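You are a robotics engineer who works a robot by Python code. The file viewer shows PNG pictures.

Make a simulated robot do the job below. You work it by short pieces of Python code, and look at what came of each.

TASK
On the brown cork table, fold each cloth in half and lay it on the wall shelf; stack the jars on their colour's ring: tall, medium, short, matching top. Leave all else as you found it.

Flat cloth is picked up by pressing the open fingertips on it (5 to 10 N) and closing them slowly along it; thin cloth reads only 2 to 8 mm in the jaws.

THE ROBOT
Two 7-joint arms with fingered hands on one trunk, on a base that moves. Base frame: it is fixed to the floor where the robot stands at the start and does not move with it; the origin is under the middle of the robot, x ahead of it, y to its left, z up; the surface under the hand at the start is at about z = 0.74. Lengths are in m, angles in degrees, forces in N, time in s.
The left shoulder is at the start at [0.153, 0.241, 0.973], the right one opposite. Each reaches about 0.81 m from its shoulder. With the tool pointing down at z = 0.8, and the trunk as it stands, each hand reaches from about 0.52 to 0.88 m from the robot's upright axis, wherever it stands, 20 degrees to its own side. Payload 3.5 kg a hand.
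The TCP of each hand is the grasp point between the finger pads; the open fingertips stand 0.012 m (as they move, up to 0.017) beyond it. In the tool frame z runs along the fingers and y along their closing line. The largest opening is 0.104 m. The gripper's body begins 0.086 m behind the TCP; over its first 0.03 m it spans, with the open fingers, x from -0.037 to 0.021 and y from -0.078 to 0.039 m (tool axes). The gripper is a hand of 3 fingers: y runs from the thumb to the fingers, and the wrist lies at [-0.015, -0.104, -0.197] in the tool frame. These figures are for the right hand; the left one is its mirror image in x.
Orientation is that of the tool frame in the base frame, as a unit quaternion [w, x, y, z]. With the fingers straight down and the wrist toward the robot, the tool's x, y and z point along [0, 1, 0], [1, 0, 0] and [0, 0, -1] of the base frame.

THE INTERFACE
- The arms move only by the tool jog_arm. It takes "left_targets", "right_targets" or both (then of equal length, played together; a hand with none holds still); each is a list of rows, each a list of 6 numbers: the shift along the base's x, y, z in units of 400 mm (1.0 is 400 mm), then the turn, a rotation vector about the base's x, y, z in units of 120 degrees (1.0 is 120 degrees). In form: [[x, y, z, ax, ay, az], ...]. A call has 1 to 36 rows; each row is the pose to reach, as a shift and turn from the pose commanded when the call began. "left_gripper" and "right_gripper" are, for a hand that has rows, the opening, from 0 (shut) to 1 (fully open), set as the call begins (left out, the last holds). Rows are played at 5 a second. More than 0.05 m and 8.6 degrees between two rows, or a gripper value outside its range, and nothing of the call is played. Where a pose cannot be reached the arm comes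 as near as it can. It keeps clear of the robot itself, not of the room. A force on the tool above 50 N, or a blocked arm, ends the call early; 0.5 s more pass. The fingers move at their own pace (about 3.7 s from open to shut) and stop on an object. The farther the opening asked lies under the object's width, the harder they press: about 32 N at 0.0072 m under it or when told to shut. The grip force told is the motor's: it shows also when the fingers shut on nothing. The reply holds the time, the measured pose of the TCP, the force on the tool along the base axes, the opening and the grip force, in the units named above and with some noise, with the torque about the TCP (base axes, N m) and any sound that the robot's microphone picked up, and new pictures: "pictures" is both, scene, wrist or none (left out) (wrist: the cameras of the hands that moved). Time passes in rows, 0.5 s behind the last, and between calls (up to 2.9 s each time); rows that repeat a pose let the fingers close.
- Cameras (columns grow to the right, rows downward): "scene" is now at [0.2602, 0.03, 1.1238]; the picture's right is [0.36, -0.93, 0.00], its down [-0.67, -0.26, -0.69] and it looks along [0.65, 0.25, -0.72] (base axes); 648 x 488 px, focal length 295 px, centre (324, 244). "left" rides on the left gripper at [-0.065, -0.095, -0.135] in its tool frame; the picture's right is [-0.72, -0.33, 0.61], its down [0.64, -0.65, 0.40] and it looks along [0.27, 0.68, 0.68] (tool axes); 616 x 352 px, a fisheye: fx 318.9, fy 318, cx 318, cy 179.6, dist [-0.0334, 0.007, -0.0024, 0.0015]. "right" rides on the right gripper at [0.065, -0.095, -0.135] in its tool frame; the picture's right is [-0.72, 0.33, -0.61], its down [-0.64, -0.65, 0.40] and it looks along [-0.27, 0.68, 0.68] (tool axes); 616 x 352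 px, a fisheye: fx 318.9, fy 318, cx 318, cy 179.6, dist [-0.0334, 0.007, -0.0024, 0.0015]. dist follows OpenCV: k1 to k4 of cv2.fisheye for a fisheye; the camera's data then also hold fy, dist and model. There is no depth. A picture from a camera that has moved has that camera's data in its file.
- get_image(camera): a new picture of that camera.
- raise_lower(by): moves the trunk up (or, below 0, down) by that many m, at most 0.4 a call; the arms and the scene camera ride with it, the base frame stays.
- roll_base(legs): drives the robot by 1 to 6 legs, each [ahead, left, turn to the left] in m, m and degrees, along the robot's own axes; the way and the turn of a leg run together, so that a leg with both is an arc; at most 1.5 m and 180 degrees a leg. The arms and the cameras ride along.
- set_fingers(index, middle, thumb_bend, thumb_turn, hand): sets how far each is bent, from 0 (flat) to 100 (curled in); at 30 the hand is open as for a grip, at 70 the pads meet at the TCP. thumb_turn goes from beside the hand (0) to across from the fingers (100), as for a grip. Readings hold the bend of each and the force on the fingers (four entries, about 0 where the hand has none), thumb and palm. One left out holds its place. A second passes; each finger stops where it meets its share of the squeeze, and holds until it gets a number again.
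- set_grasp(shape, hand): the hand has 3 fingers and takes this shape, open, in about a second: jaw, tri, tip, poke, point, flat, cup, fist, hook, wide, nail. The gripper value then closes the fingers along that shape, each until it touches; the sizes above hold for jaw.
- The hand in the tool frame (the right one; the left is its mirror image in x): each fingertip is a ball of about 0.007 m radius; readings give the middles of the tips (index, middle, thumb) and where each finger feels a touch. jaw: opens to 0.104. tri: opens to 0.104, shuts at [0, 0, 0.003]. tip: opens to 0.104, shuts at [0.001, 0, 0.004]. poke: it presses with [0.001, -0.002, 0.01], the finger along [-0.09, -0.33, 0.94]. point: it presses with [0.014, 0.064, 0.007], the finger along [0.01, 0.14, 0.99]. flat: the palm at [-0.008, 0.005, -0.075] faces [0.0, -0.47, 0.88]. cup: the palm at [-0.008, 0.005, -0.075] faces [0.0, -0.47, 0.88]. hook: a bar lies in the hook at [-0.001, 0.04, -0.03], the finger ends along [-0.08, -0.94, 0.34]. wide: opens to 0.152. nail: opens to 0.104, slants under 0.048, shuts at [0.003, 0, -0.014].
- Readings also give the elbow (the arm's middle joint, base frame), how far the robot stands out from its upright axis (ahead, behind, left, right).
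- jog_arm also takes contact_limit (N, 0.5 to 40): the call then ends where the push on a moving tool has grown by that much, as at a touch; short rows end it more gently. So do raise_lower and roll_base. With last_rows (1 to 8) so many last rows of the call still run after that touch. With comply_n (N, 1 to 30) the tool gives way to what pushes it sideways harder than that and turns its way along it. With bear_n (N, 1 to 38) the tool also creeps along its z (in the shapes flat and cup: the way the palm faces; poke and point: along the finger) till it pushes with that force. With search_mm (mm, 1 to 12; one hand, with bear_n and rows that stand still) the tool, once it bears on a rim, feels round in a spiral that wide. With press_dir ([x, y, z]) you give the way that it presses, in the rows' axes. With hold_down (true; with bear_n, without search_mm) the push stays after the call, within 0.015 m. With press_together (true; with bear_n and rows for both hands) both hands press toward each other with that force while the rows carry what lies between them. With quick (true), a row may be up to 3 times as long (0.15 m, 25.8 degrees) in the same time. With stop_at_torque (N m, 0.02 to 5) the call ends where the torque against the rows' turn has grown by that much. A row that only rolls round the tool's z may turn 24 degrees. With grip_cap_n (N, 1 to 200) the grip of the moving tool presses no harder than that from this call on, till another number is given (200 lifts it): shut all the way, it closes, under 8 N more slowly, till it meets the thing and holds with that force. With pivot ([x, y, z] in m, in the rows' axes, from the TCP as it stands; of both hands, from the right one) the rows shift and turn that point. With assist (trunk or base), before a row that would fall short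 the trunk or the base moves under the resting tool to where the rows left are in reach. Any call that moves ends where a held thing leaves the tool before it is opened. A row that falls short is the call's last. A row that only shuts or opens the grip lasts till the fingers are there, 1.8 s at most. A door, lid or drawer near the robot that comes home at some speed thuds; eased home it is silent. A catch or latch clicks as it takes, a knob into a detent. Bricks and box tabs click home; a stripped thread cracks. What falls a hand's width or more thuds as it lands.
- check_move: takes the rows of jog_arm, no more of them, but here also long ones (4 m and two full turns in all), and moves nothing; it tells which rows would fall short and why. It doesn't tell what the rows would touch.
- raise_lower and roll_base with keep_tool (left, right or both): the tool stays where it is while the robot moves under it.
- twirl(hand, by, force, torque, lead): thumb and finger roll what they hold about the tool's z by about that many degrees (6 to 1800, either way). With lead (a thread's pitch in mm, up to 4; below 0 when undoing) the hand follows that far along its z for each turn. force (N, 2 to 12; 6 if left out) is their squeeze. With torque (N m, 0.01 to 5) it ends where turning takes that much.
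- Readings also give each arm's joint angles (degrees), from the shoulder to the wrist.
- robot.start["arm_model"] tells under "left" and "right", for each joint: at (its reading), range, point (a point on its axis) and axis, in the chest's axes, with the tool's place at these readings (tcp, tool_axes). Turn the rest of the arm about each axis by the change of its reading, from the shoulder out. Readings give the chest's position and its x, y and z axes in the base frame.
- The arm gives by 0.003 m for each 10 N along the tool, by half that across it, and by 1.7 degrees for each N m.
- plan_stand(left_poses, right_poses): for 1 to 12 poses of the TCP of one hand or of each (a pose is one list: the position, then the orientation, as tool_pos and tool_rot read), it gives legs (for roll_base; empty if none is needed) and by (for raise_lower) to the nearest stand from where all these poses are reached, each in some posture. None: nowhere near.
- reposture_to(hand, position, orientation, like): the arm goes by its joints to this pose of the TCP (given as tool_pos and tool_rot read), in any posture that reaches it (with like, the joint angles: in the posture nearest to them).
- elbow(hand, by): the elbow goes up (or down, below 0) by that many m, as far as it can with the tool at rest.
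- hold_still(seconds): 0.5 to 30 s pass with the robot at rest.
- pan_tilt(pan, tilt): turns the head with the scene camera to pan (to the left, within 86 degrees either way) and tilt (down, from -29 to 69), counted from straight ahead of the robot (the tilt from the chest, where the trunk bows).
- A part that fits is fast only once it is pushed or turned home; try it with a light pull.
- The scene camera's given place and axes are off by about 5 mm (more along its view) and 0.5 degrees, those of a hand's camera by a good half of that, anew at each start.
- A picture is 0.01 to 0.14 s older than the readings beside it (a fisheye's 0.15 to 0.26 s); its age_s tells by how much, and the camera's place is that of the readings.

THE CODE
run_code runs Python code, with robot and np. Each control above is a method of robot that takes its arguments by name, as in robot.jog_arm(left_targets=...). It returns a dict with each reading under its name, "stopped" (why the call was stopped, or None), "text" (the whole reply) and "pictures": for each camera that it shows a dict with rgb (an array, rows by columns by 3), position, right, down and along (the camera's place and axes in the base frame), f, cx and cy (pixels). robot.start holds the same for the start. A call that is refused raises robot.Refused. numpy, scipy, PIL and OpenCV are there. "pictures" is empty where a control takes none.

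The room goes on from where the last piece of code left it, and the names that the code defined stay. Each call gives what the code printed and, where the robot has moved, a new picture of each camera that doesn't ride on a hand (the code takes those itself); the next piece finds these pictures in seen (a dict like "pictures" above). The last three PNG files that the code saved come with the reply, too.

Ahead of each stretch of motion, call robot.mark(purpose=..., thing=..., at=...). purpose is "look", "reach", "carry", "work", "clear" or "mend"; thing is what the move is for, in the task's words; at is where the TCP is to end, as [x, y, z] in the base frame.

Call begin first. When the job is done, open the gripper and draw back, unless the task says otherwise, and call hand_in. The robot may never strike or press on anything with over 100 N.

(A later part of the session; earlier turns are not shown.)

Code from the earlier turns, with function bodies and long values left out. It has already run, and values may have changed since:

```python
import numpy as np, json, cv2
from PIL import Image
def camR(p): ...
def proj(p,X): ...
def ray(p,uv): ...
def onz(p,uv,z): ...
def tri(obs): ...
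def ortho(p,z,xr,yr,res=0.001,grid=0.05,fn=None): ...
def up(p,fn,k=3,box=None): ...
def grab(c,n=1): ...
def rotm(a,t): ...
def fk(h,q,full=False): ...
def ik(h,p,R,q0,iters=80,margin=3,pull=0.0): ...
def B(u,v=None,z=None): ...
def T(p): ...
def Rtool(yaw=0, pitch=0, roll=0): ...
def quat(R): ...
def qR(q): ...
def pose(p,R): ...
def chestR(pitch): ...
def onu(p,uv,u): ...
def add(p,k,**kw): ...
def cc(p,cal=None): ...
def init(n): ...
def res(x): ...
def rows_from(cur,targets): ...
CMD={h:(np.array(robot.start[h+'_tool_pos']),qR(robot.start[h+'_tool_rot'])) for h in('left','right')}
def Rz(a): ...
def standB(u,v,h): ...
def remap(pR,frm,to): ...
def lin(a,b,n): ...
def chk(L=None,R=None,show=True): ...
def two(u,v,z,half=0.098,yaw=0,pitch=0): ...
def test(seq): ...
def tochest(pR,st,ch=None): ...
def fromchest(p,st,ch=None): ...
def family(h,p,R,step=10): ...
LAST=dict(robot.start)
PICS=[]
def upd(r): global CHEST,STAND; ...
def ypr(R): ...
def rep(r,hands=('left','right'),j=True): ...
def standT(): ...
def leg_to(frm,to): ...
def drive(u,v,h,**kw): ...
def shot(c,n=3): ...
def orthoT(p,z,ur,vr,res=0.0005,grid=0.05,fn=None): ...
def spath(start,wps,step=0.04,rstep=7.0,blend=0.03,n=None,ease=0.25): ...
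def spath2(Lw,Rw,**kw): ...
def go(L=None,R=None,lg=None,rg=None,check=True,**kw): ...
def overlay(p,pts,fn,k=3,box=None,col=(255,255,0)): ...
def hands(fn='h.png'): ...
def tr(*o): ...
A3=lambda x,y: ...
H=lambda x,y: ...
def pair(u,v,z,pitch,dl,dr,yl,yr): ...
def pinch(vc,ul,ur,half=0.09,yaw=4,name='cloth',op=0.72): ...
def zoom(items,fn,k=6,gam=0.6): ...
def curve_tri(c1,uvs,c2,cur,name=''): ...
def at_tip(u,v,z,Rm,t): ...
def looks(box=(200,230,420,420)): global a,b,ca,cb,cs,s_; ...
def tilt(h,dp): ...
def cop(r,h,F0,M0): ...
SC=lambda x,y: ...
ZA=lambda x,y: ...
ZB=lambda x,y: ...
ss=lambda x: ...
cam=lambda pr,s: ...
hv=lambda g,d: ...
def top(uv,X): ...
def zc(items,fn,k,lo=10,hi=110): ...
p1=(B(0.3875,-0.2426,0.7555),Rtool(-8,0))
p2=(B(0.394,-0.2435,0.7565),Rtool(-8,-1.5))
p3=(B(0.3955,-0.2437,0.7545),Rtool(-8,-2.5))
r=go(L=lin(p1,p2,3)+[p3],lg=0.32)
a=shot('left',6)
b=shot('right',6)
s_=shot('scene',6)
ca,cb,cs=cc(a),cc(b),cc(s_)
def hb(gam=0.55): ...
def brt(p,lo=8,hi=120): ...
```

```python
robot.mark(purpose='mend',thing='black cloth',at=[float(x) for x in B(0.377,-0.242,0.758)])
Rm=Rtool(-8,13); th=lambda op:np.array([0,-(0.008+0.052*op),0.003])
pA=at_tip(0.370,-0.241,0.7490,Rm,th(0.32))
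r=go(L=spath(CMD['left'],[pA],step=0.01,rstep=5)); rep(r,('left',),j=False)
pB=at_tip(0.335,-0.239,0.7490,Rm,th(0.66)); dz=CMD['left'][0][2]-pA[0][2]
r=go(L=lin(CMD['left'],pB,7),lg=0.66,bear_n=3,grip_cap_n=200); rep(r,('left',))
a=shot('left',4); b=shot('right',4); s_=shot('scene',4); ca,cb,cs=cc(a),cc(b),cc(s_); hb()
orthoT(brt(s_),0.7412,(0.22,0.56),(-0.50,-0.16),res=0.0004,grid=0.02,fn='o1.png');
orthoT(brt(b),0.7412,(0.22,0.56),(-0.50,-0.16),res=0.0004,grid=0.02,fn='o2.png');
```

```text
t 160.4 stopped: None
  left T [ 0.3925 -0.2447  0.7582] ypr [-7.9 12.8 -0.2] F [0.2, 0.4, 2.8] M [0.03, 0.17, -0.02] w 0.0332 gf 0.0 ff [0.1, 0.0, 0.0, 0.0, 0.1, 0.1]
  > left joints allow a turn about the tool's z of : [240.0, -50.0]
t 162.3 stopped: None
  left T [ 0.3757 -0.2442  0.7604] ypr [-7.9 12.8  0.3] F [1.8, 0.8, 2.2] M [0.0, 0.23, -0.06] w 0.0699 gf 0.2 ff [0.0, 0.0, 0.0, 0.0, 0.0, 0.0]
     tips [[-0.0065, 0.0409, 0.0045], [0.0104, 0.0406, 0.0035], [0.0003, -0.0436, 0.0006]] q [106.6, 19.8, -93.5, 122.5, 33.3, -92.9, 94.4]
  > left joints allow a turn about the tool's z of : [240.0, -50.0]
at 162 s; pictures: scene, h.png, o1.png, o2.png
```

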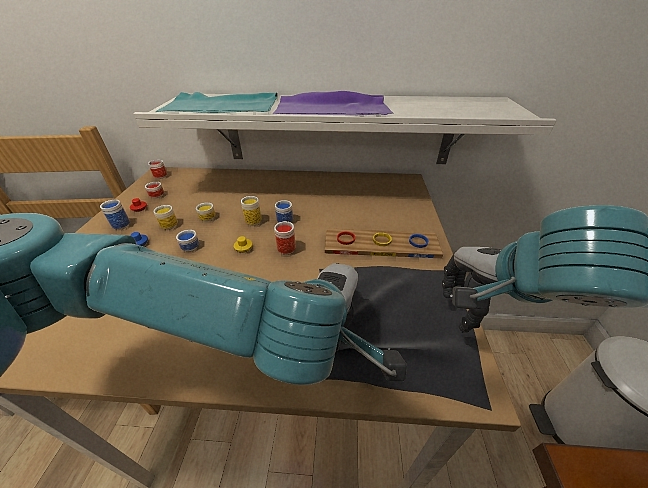

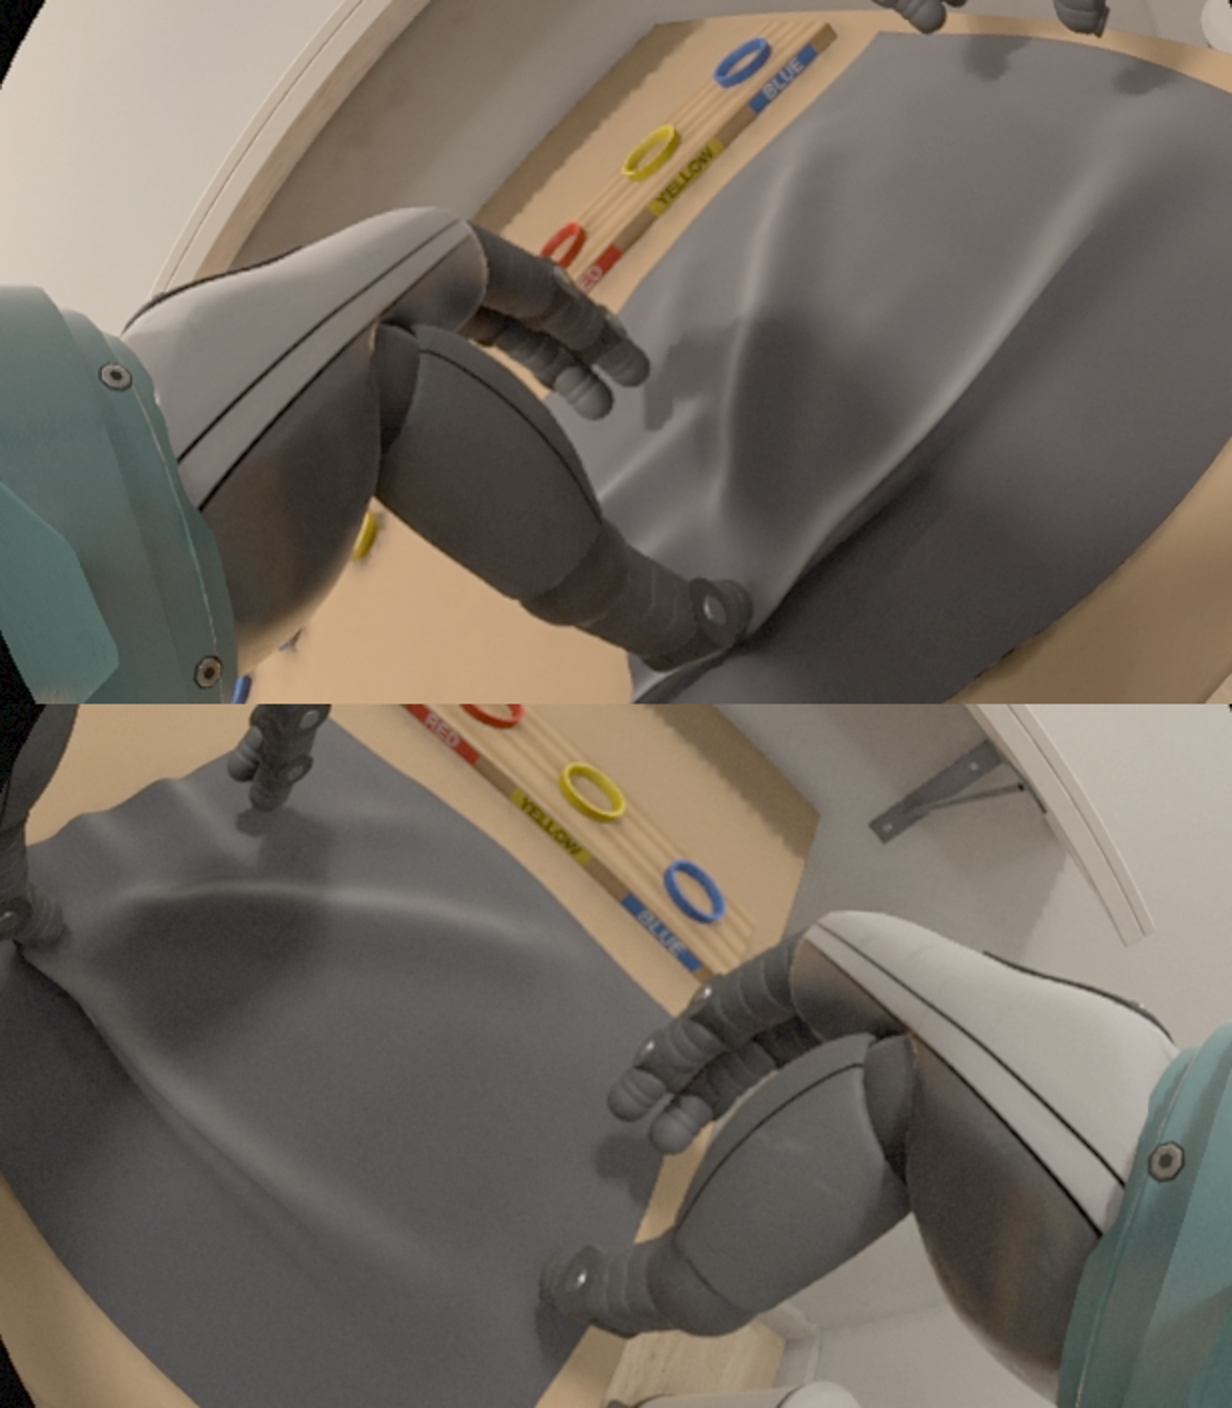

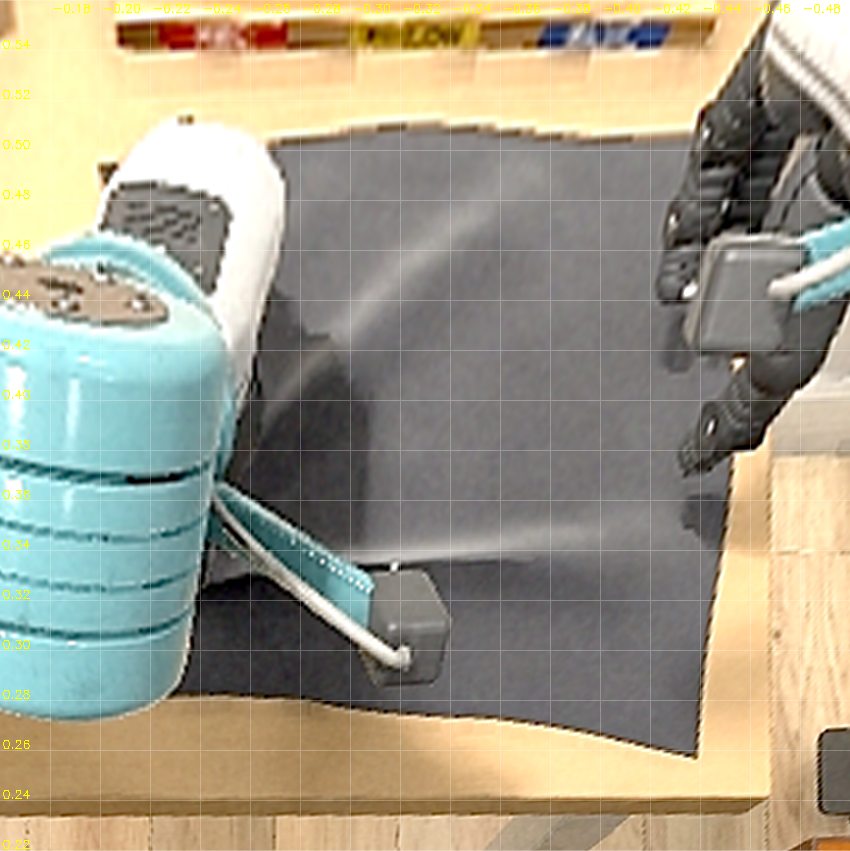

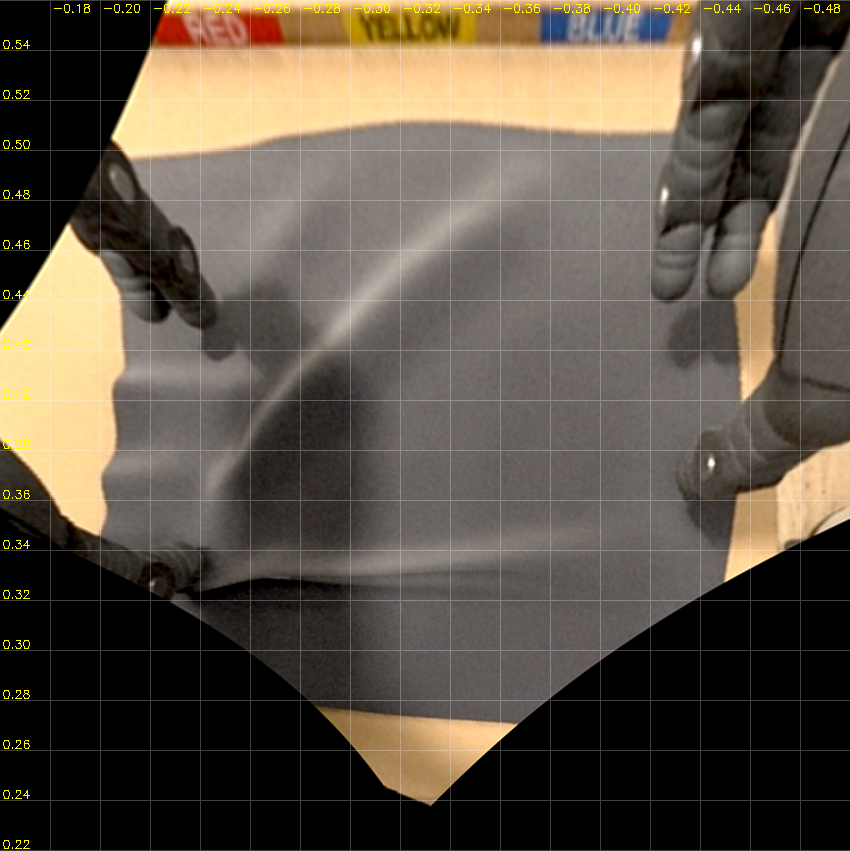

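```python
RP=[p for p in PICS if p['cam']=='right' and p['t']>151]; print([p['t'] for p in RP])
ims=[]
for p in (RP[0],RP[2],RP[3]):
    orthoT(brt(p),0.7412,(0.30,0.54),(-0.34,-0.18),res=0.0003,grid=0.02,fn='tmp.png'); ims.append(np.array(Image.open('tmp.png'))[...,:3])
Image.fromarray(np.hstack(ims)).save('o1.png')
import os; os.remove('tmp.png')
```

```text
[153.2, 156.1, 156.1, 158.8, 162.3]
at 162 s; pictures: o1.png
```

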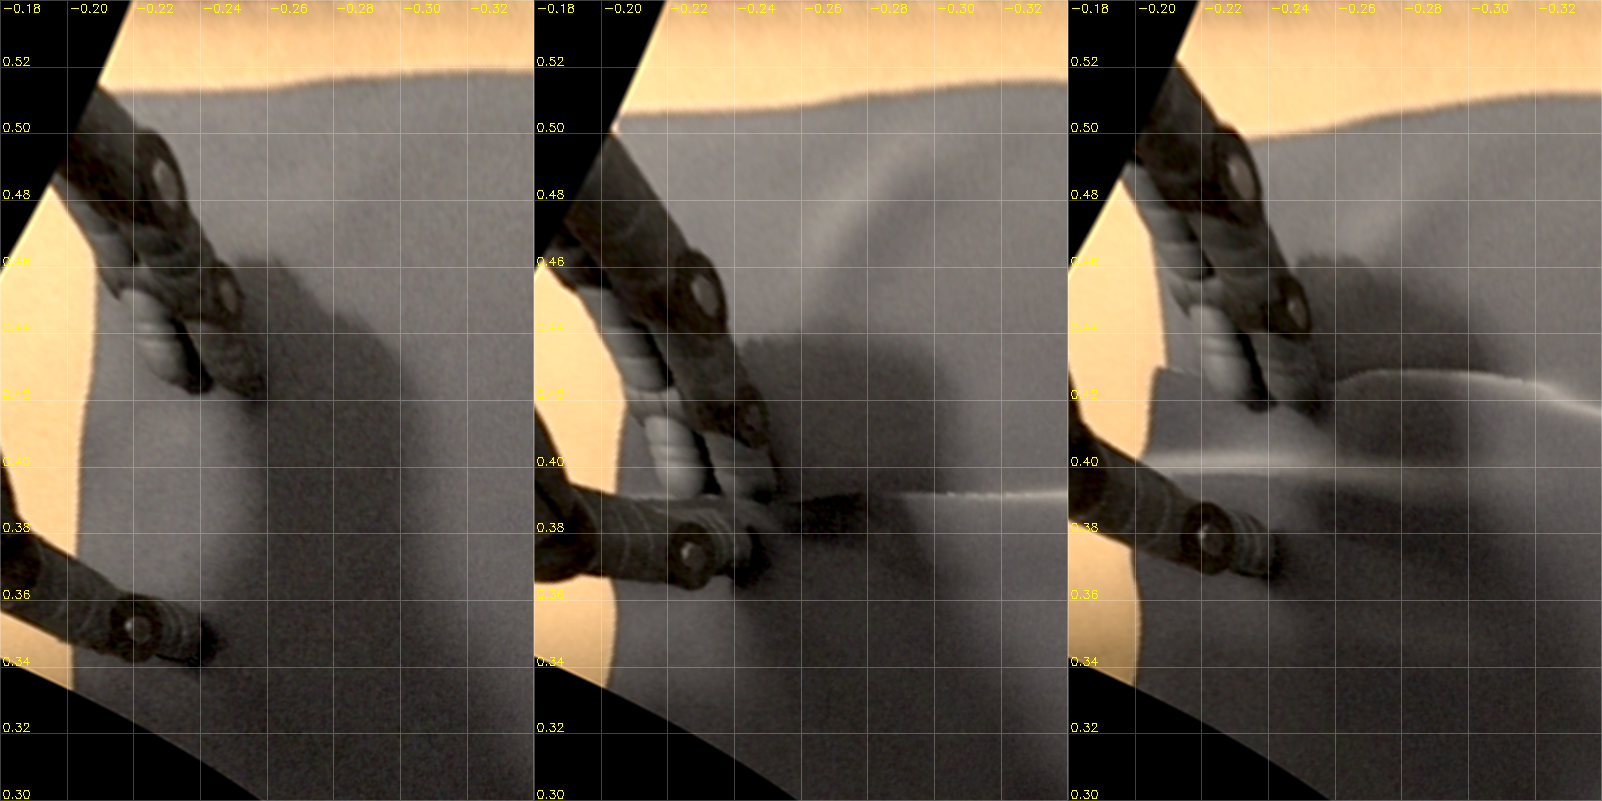

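```python
robot.mark(purpose='work',thing='black cloth',at=[float(x) for x in B(0.386,-0.239,0.752)])
l0=CMD['left']; Rg=Rtool(-3,0.7)
g0=(B(0.374,-0.239,0.7555),Rg)
Lp=spath(l0,[(l0[0]+[0,0,0.005],Rtool(-6,8)),(g0[0]+[0,0,0.003],Rtool(-3.5,1.5)),g0],step=0.01,rstep=4,blend=0.003)
r=go(L=Lp,lg=0.53); rep(r,('left',),j=False); F0=np.array(r['left_ft_force']); M0=np.array(r['left_wrist_torque'])
r=go(L=[CMD['left']]*3,bear_n=6); rep(r,('left',),j=False); print(cop(r,'left',F0,M0))
b0=shot('right',2)
l0=CMD['left']
r=go(L=lin(l0,(l0[0]+B(0.008,0,0),l0[1]),4),lg=0.30,bear_n=6); rep(r,('left',)); print(cop(r,'left',F0,M0))
a=shot('left',4); b=shot('right',4); s_=shot('scene',4); ca,cb,cs=cc(a),cc(b),cc(s_); hb()
def o3(ps,ur=(0.26,0.54),vr=(-0.34,-0.18),res=0.0003,fn='o1.png'):
    ims=[]
    for p in ps:
        orthoT(brt(p),0.7412,ur,vr,res=res,grid=0.02,fn='tmp.png'); ims.append(np.array(Image.open('tmp.png'))[...,:3])
    os.remove('tmp.png'); Image.fromarray(np.hstack(ims)).save(fn)
o3([b0,b,s_])
zc([(a,(270,160,420,320)),(b,(10,10,160,160))],'z1.png',6,10,90)
```

```text
t 163.8 stopped: None
  left T [ 0.3738 -0.2393  0.7545] ypr [-3.1  0.7  0. ] F [0.2, 0.0, 0.0] M [0.02, 0.04, -0.01] w 0.0537 gf 0.0 ff [0.0, 0.1, 0.0, 0.1, 0.1, 0.0]
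  > left joints allow a turn about the tool's z of : [230.0, -50.0]
t 164.5 stopped: None
  left T [ 0.3742 -0.2396  0.7523] ypr [-3.1  0.8 -0.1] F [-0.2, 0.0, 7.9] M [0.02, 0.28, 0.04] w 0.0541 gf 0.0 ff [0.0, 0.1, 0.1, 0.0, 0.1, 0.0]
  > left_mean force : [0.02, -0.14, 2.4]
  > right_mean force : [-0.4, -0.2, -0.03]
  > left joints allow a turn about the tool's z of : [230.0, -50.0]
(np.float64(-0.02902290410459266), array([-0.3893,  0.092 ,  7.9   ]))
t 165.8 stopped: None
  left T [ 0.3824 -0.2398  0.7502] ypr [-3.1  1.  -0.1] F [1.2, -0.2, 3.7] M [0.03, 0.03, 0.0] w 0.0155 gf 5.1 ff [0.0, 0.1, 0.1, 0.0, 0.0, 0.0]
     tips [[-0.0051, 0.0097, 0.0021], [0.0114, 0.013, 0.0017], [-0.0012, -0.0018, -0.0021]] q [105.4, 18.7, -88.2, 113.4, 46.1, -92.5, 89.8]
  > left joints allow a turn about the tool's z of : [220.0, -120.0]
(np.float64(0.0004955210597075104), array([ 0.9272, -0.4247,  3.7   ]))
at 166 s; pictures: scene, h.png, o1.png, z1.png
```

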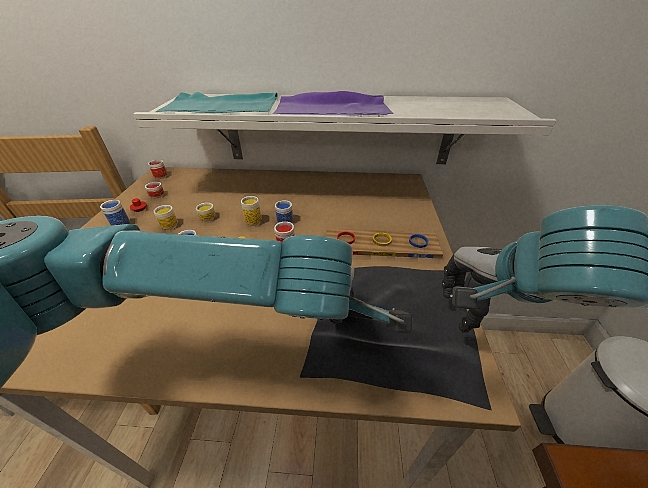

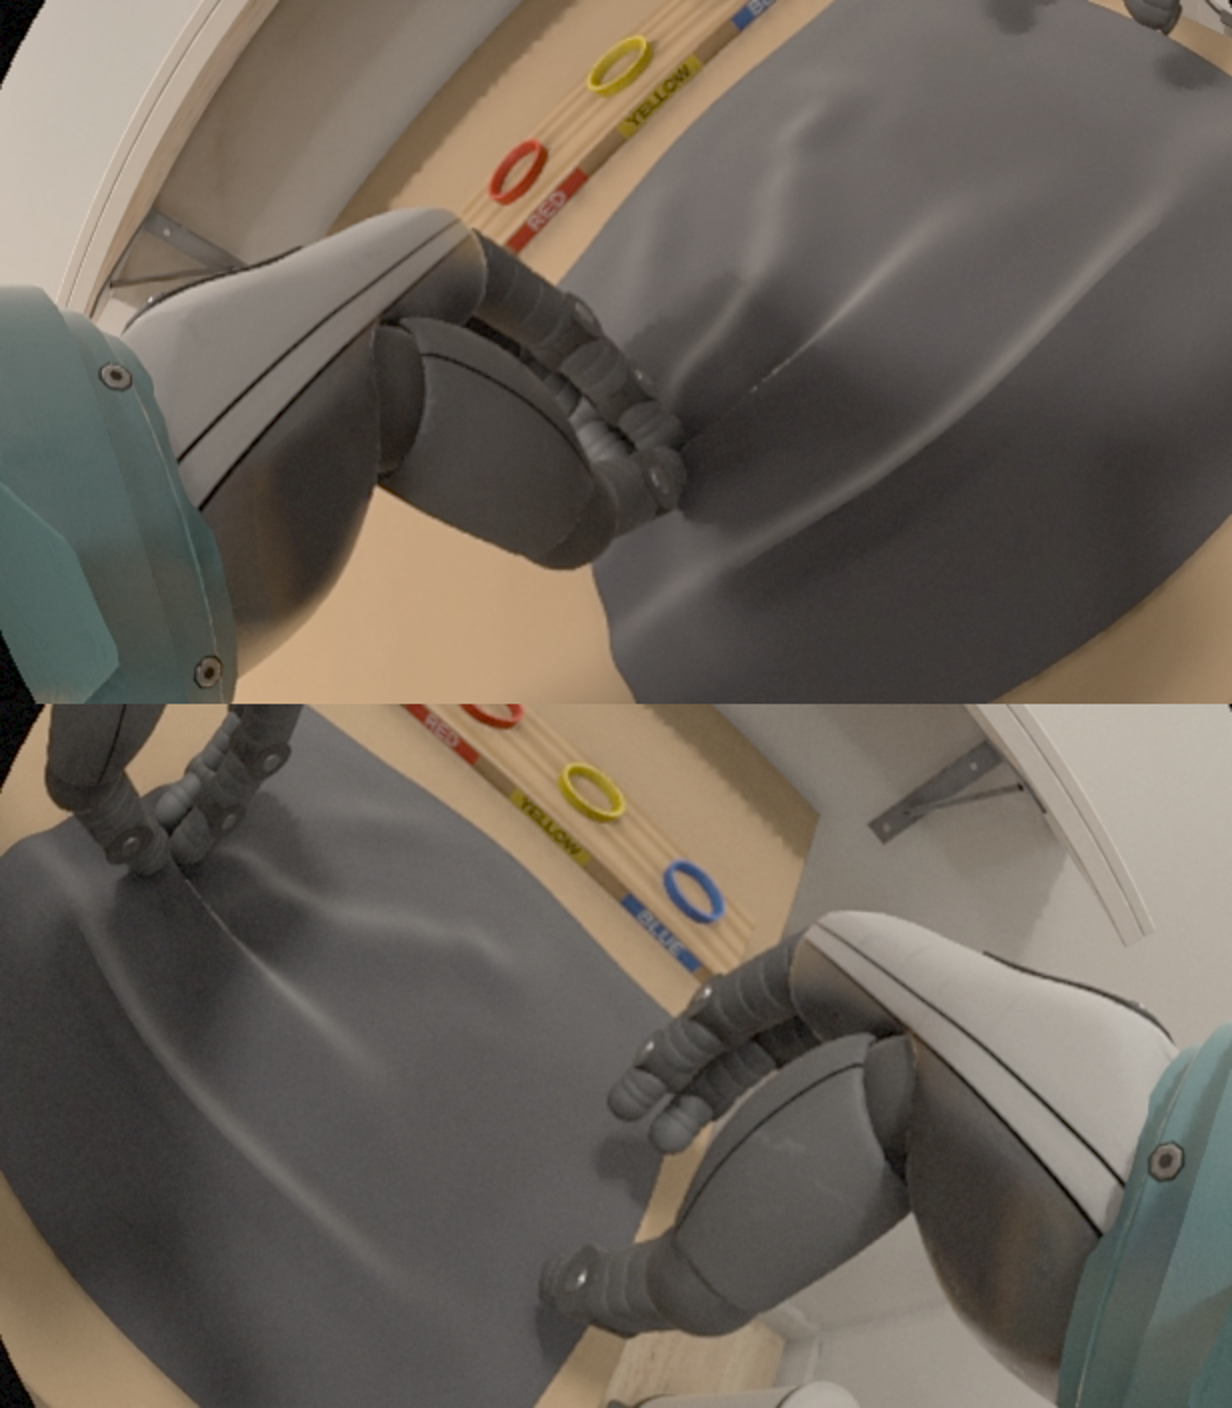

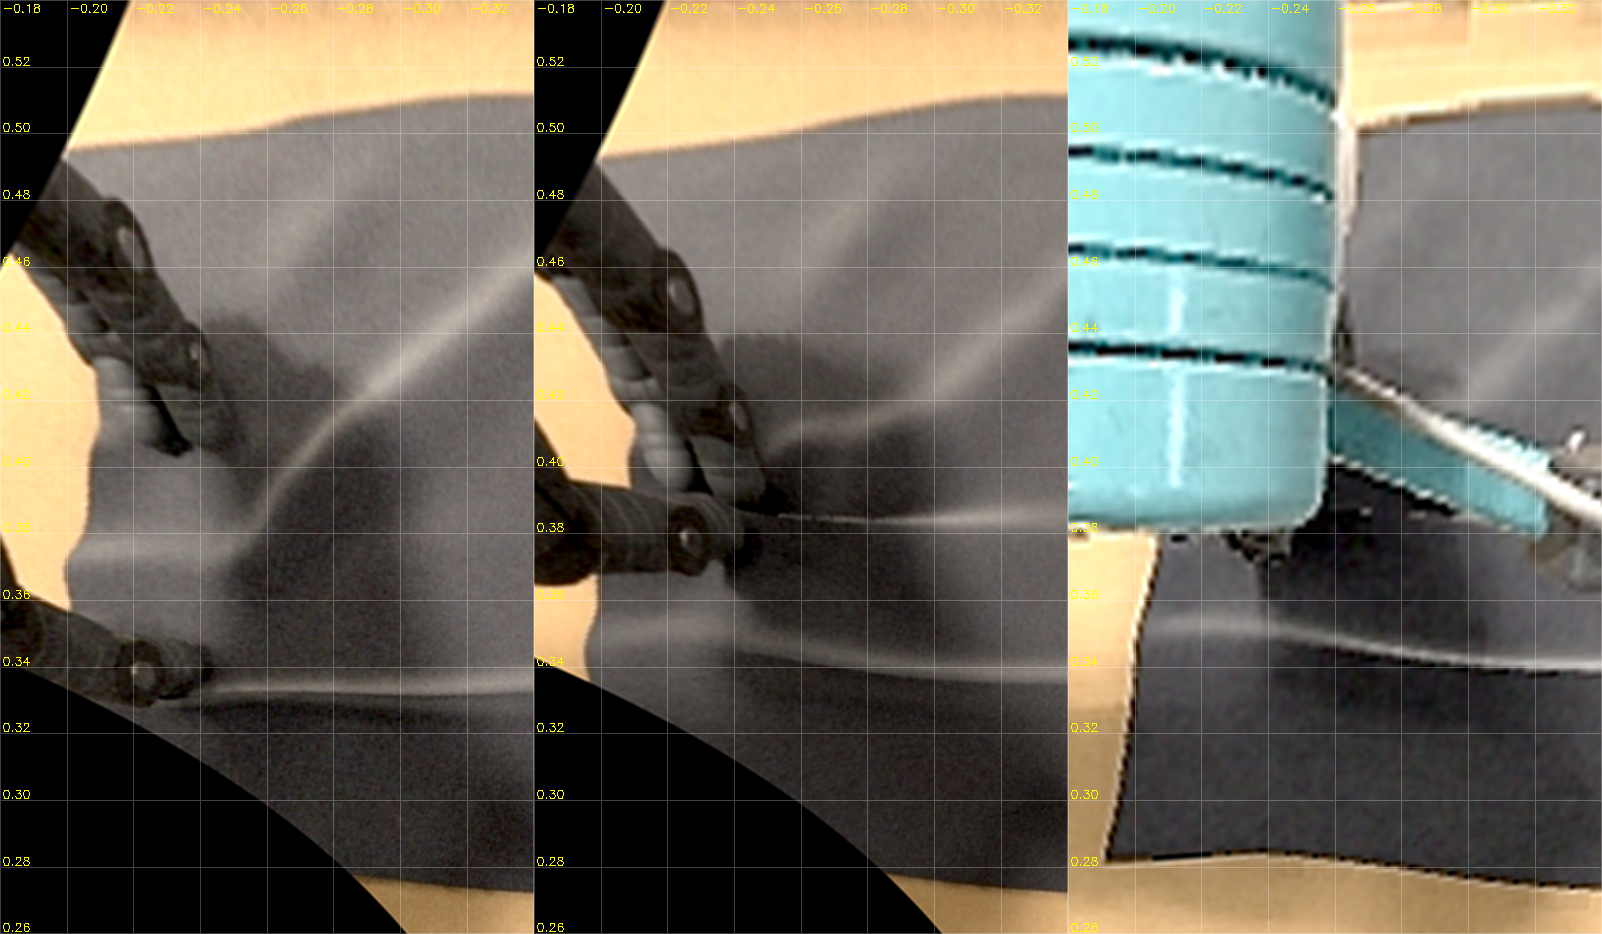

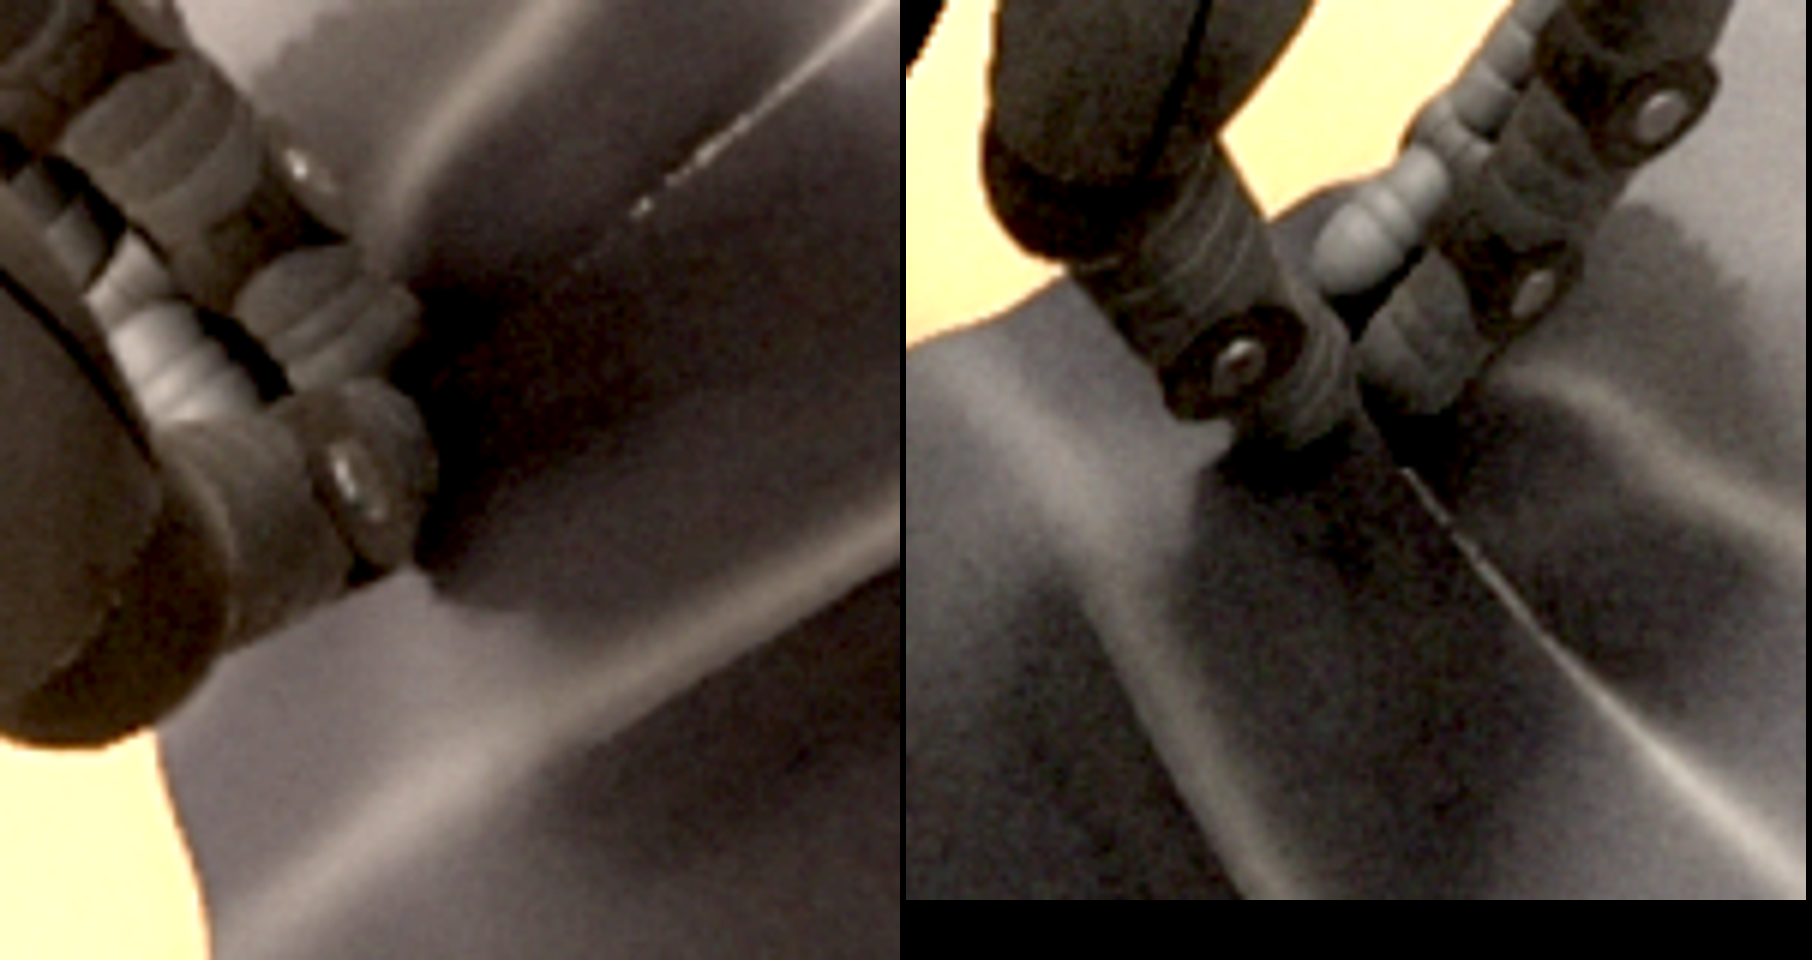

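```python
print(LAST['left_bend'],LAST['left_gripper_width'])
for i,p in enumerate(PICS):
    if p['cam'] in('left','right') and p['t']<120 and p['tool'] is not None and p['tool'][0][2]<0.80:
        print(i,p['cam'],p['t'],np.round(T(p['tool'][0]),4),np.round(ypr(p['tool'][1]),1))
```

```text
[70.0, 67.0, 66.0, 100.0] 0.0155
2 left 19.4 [0.3861 0.3105 0.7522] [-3.5  0.3 -0. ]
3 right 19.4 [0.3842 0.1146 0.7517] [ 3.3  0.3 -0. ]
4 left 25.0 [0.3852 0.309  0.7513] [-3.2  0.3 -0.2]
5 right 25.0 [0.3849 0.1143 0.7538] [3.2 0.3 0.1]
7 left 26.2 [0.3841 0.3116 0.7946] [-3.1 -0.2 -0.1]
8 right 26.2 [0.3844 0.1137 0.7957] [ 3.3  0.2 -0. ]
10 left 26.2 [0.3841 0.3116 0.7946] [-3.1 -0.2 -0.1]
11 right 26.2 [0.3844 0.1137 0.7957] [ 3.3  0.2 -0. ]
13 right 32.9 [0.3862 0.1328 0.7552] [ 7.1 -0.  -0.2]
14 left 32.9 [0.3842 0.3115 0.7942] [-3.1 -0.2  0. ]
15 left 35.3 [0.3842 0.3115 0.7943] [-3.1 -0.2  0. ]
16 right 35.3 [0.3861 0.1329 0.7557] [ 7.1 -0.  -0.2]
35 left 65.5 [0.3873 0.0305 0.751 ] [-4.   0.6  0.4]
36 right 65.5 [ 0.3843 -0.1485  0.7514] [3.9 0.3 0.2]
38 left 65.5 [0.3873 0.0305 0.751 ] [-4.   0.6  0.4]
39 right 65.5 [ 0.3843 -0.1485  0.7514] [3.9 0.3 0.2]
41 left 67.5 [0.3846 0.0312 0.7858] [-4.  -0.5  0. ]
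42 right 67.5 [ 0.3848 -0.1493  0.7864] [3.9 0.  0.2]
45 right 70.5 [ 0.3795 -0.1423  0.7999] [ 7.1 -0.4 -0.3]
48 right 72.7 [ 0.3812 -0.1332  0.7537] [ 6.3  0.2 -0.3]
51 right 75.9 [ 0.3782 -0.1331  0.7653] [ 5.8 -0.3  0.2]
54 right 77.9 [ 0.3757 -0.1332  0.7954] [5.8 0.3 0.2]
57 right 87.5 [ 0.3637 -0.1343  0.751 ] [ 4.1  0.7 -0.2]
59 left 90.1 [0.3887 0.0311 0.7823] [-7.1  0.   0.2]
60 right 90.1 [ 0.3269 -0.1237  0.7558] [ 4.1  7.  -0.1]
62 left 92.4 [0.3923 0.0308 0.7943] [-9.8 -0.2  0.2]
63 right 92.4 [ 0.3714 -0.1323  0.7803] [ 1.1  0.2 -0. ]
65 left 94.7 [0.3919 0.0307 0.7943] [-9.8  0.   0.2]
66 right 94.7 [ 0.3766 -0.1327  0.752 ] [1.  0.2 0.1]
68 left 98.3 [0.3916 0.0308 0.7945] [-9.8  0.   0.2]
69 right 98.3 [ 0.3764 -0.1326  0.7512] [ 0.8 -0.3  0.4]
71 left 100.5 [0.3919 0.0309 0.7946] [-9.8  0.   0.2]
72 right 100.5 [ 0.378  -0.1345  0.7739] [ 0.9 -0.  -0.3]
77 left 106.4 [0.388  0.0291 0.7852] [-7.7 -0.  -0.2]
78 right 106.4 [ 0.2967 -0.1076  0.7595] [ 4.3 14.2  0.1]
81 right 109.1 [ 0.3489 -0.1262  0.7552] [-9.3 -0.2 -0.2]
84 right 111.0 [ 0.3384 -0.124   0.7519] [-8.8  0.4  0.1]
87 right 112.9 [ 0.3581 -0.1265  0.7502] [-8.7  0.5  0.1]
90 right 112.9 [ 0.3581 -0.1265  0.7502] [-8.7  0.5  0.1]
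101 right 117.9 [ 0.367  -0.107   0.7944] [-25.1   0.1   0.1]
103 right 119.4 [ 0.3691 -0.109   0.7546] [-25.1   0.1   0.1]
at 166 s; pictures: none, as the robot has not moved
```

```python
def sheet(idx,fn,k=2.4,cols=4,gam=0.7):
    ims=[]
    for i in idx:
        p=PICS[i]; box=(250,130,450,330) if p['cam']=='left' else (190,130,390,330)
        im=Image.fromarray((255*(p['rgb']/255.)**gam).astype(np.uint8)).crop(box).resize((int(200*k),)*2,Image.BICUBIC); im=np.array(im)
        cv2.putText(im,f"{i} {p['cam']} t={p['t']}",(5,22),0,0.7,(255,255,0),2); ims.append(im)
    while len(ims)%cols: ims.append(np.zeros_like(ims[0]))
    Image.fromarray(np.vstack([np.hstack(ims[i:i+cols]) for i in range(0,len(ims),cols)])).save(fn)
sheet([2,4,7,3,5,8,13,16,35,41,36,42],'c1.png')
sheet([45,48,51,54,57,63,66,69,72,81,84,87],'c2.png')
```

```text
at 166 s; pictures: c1.png, c2.png
```

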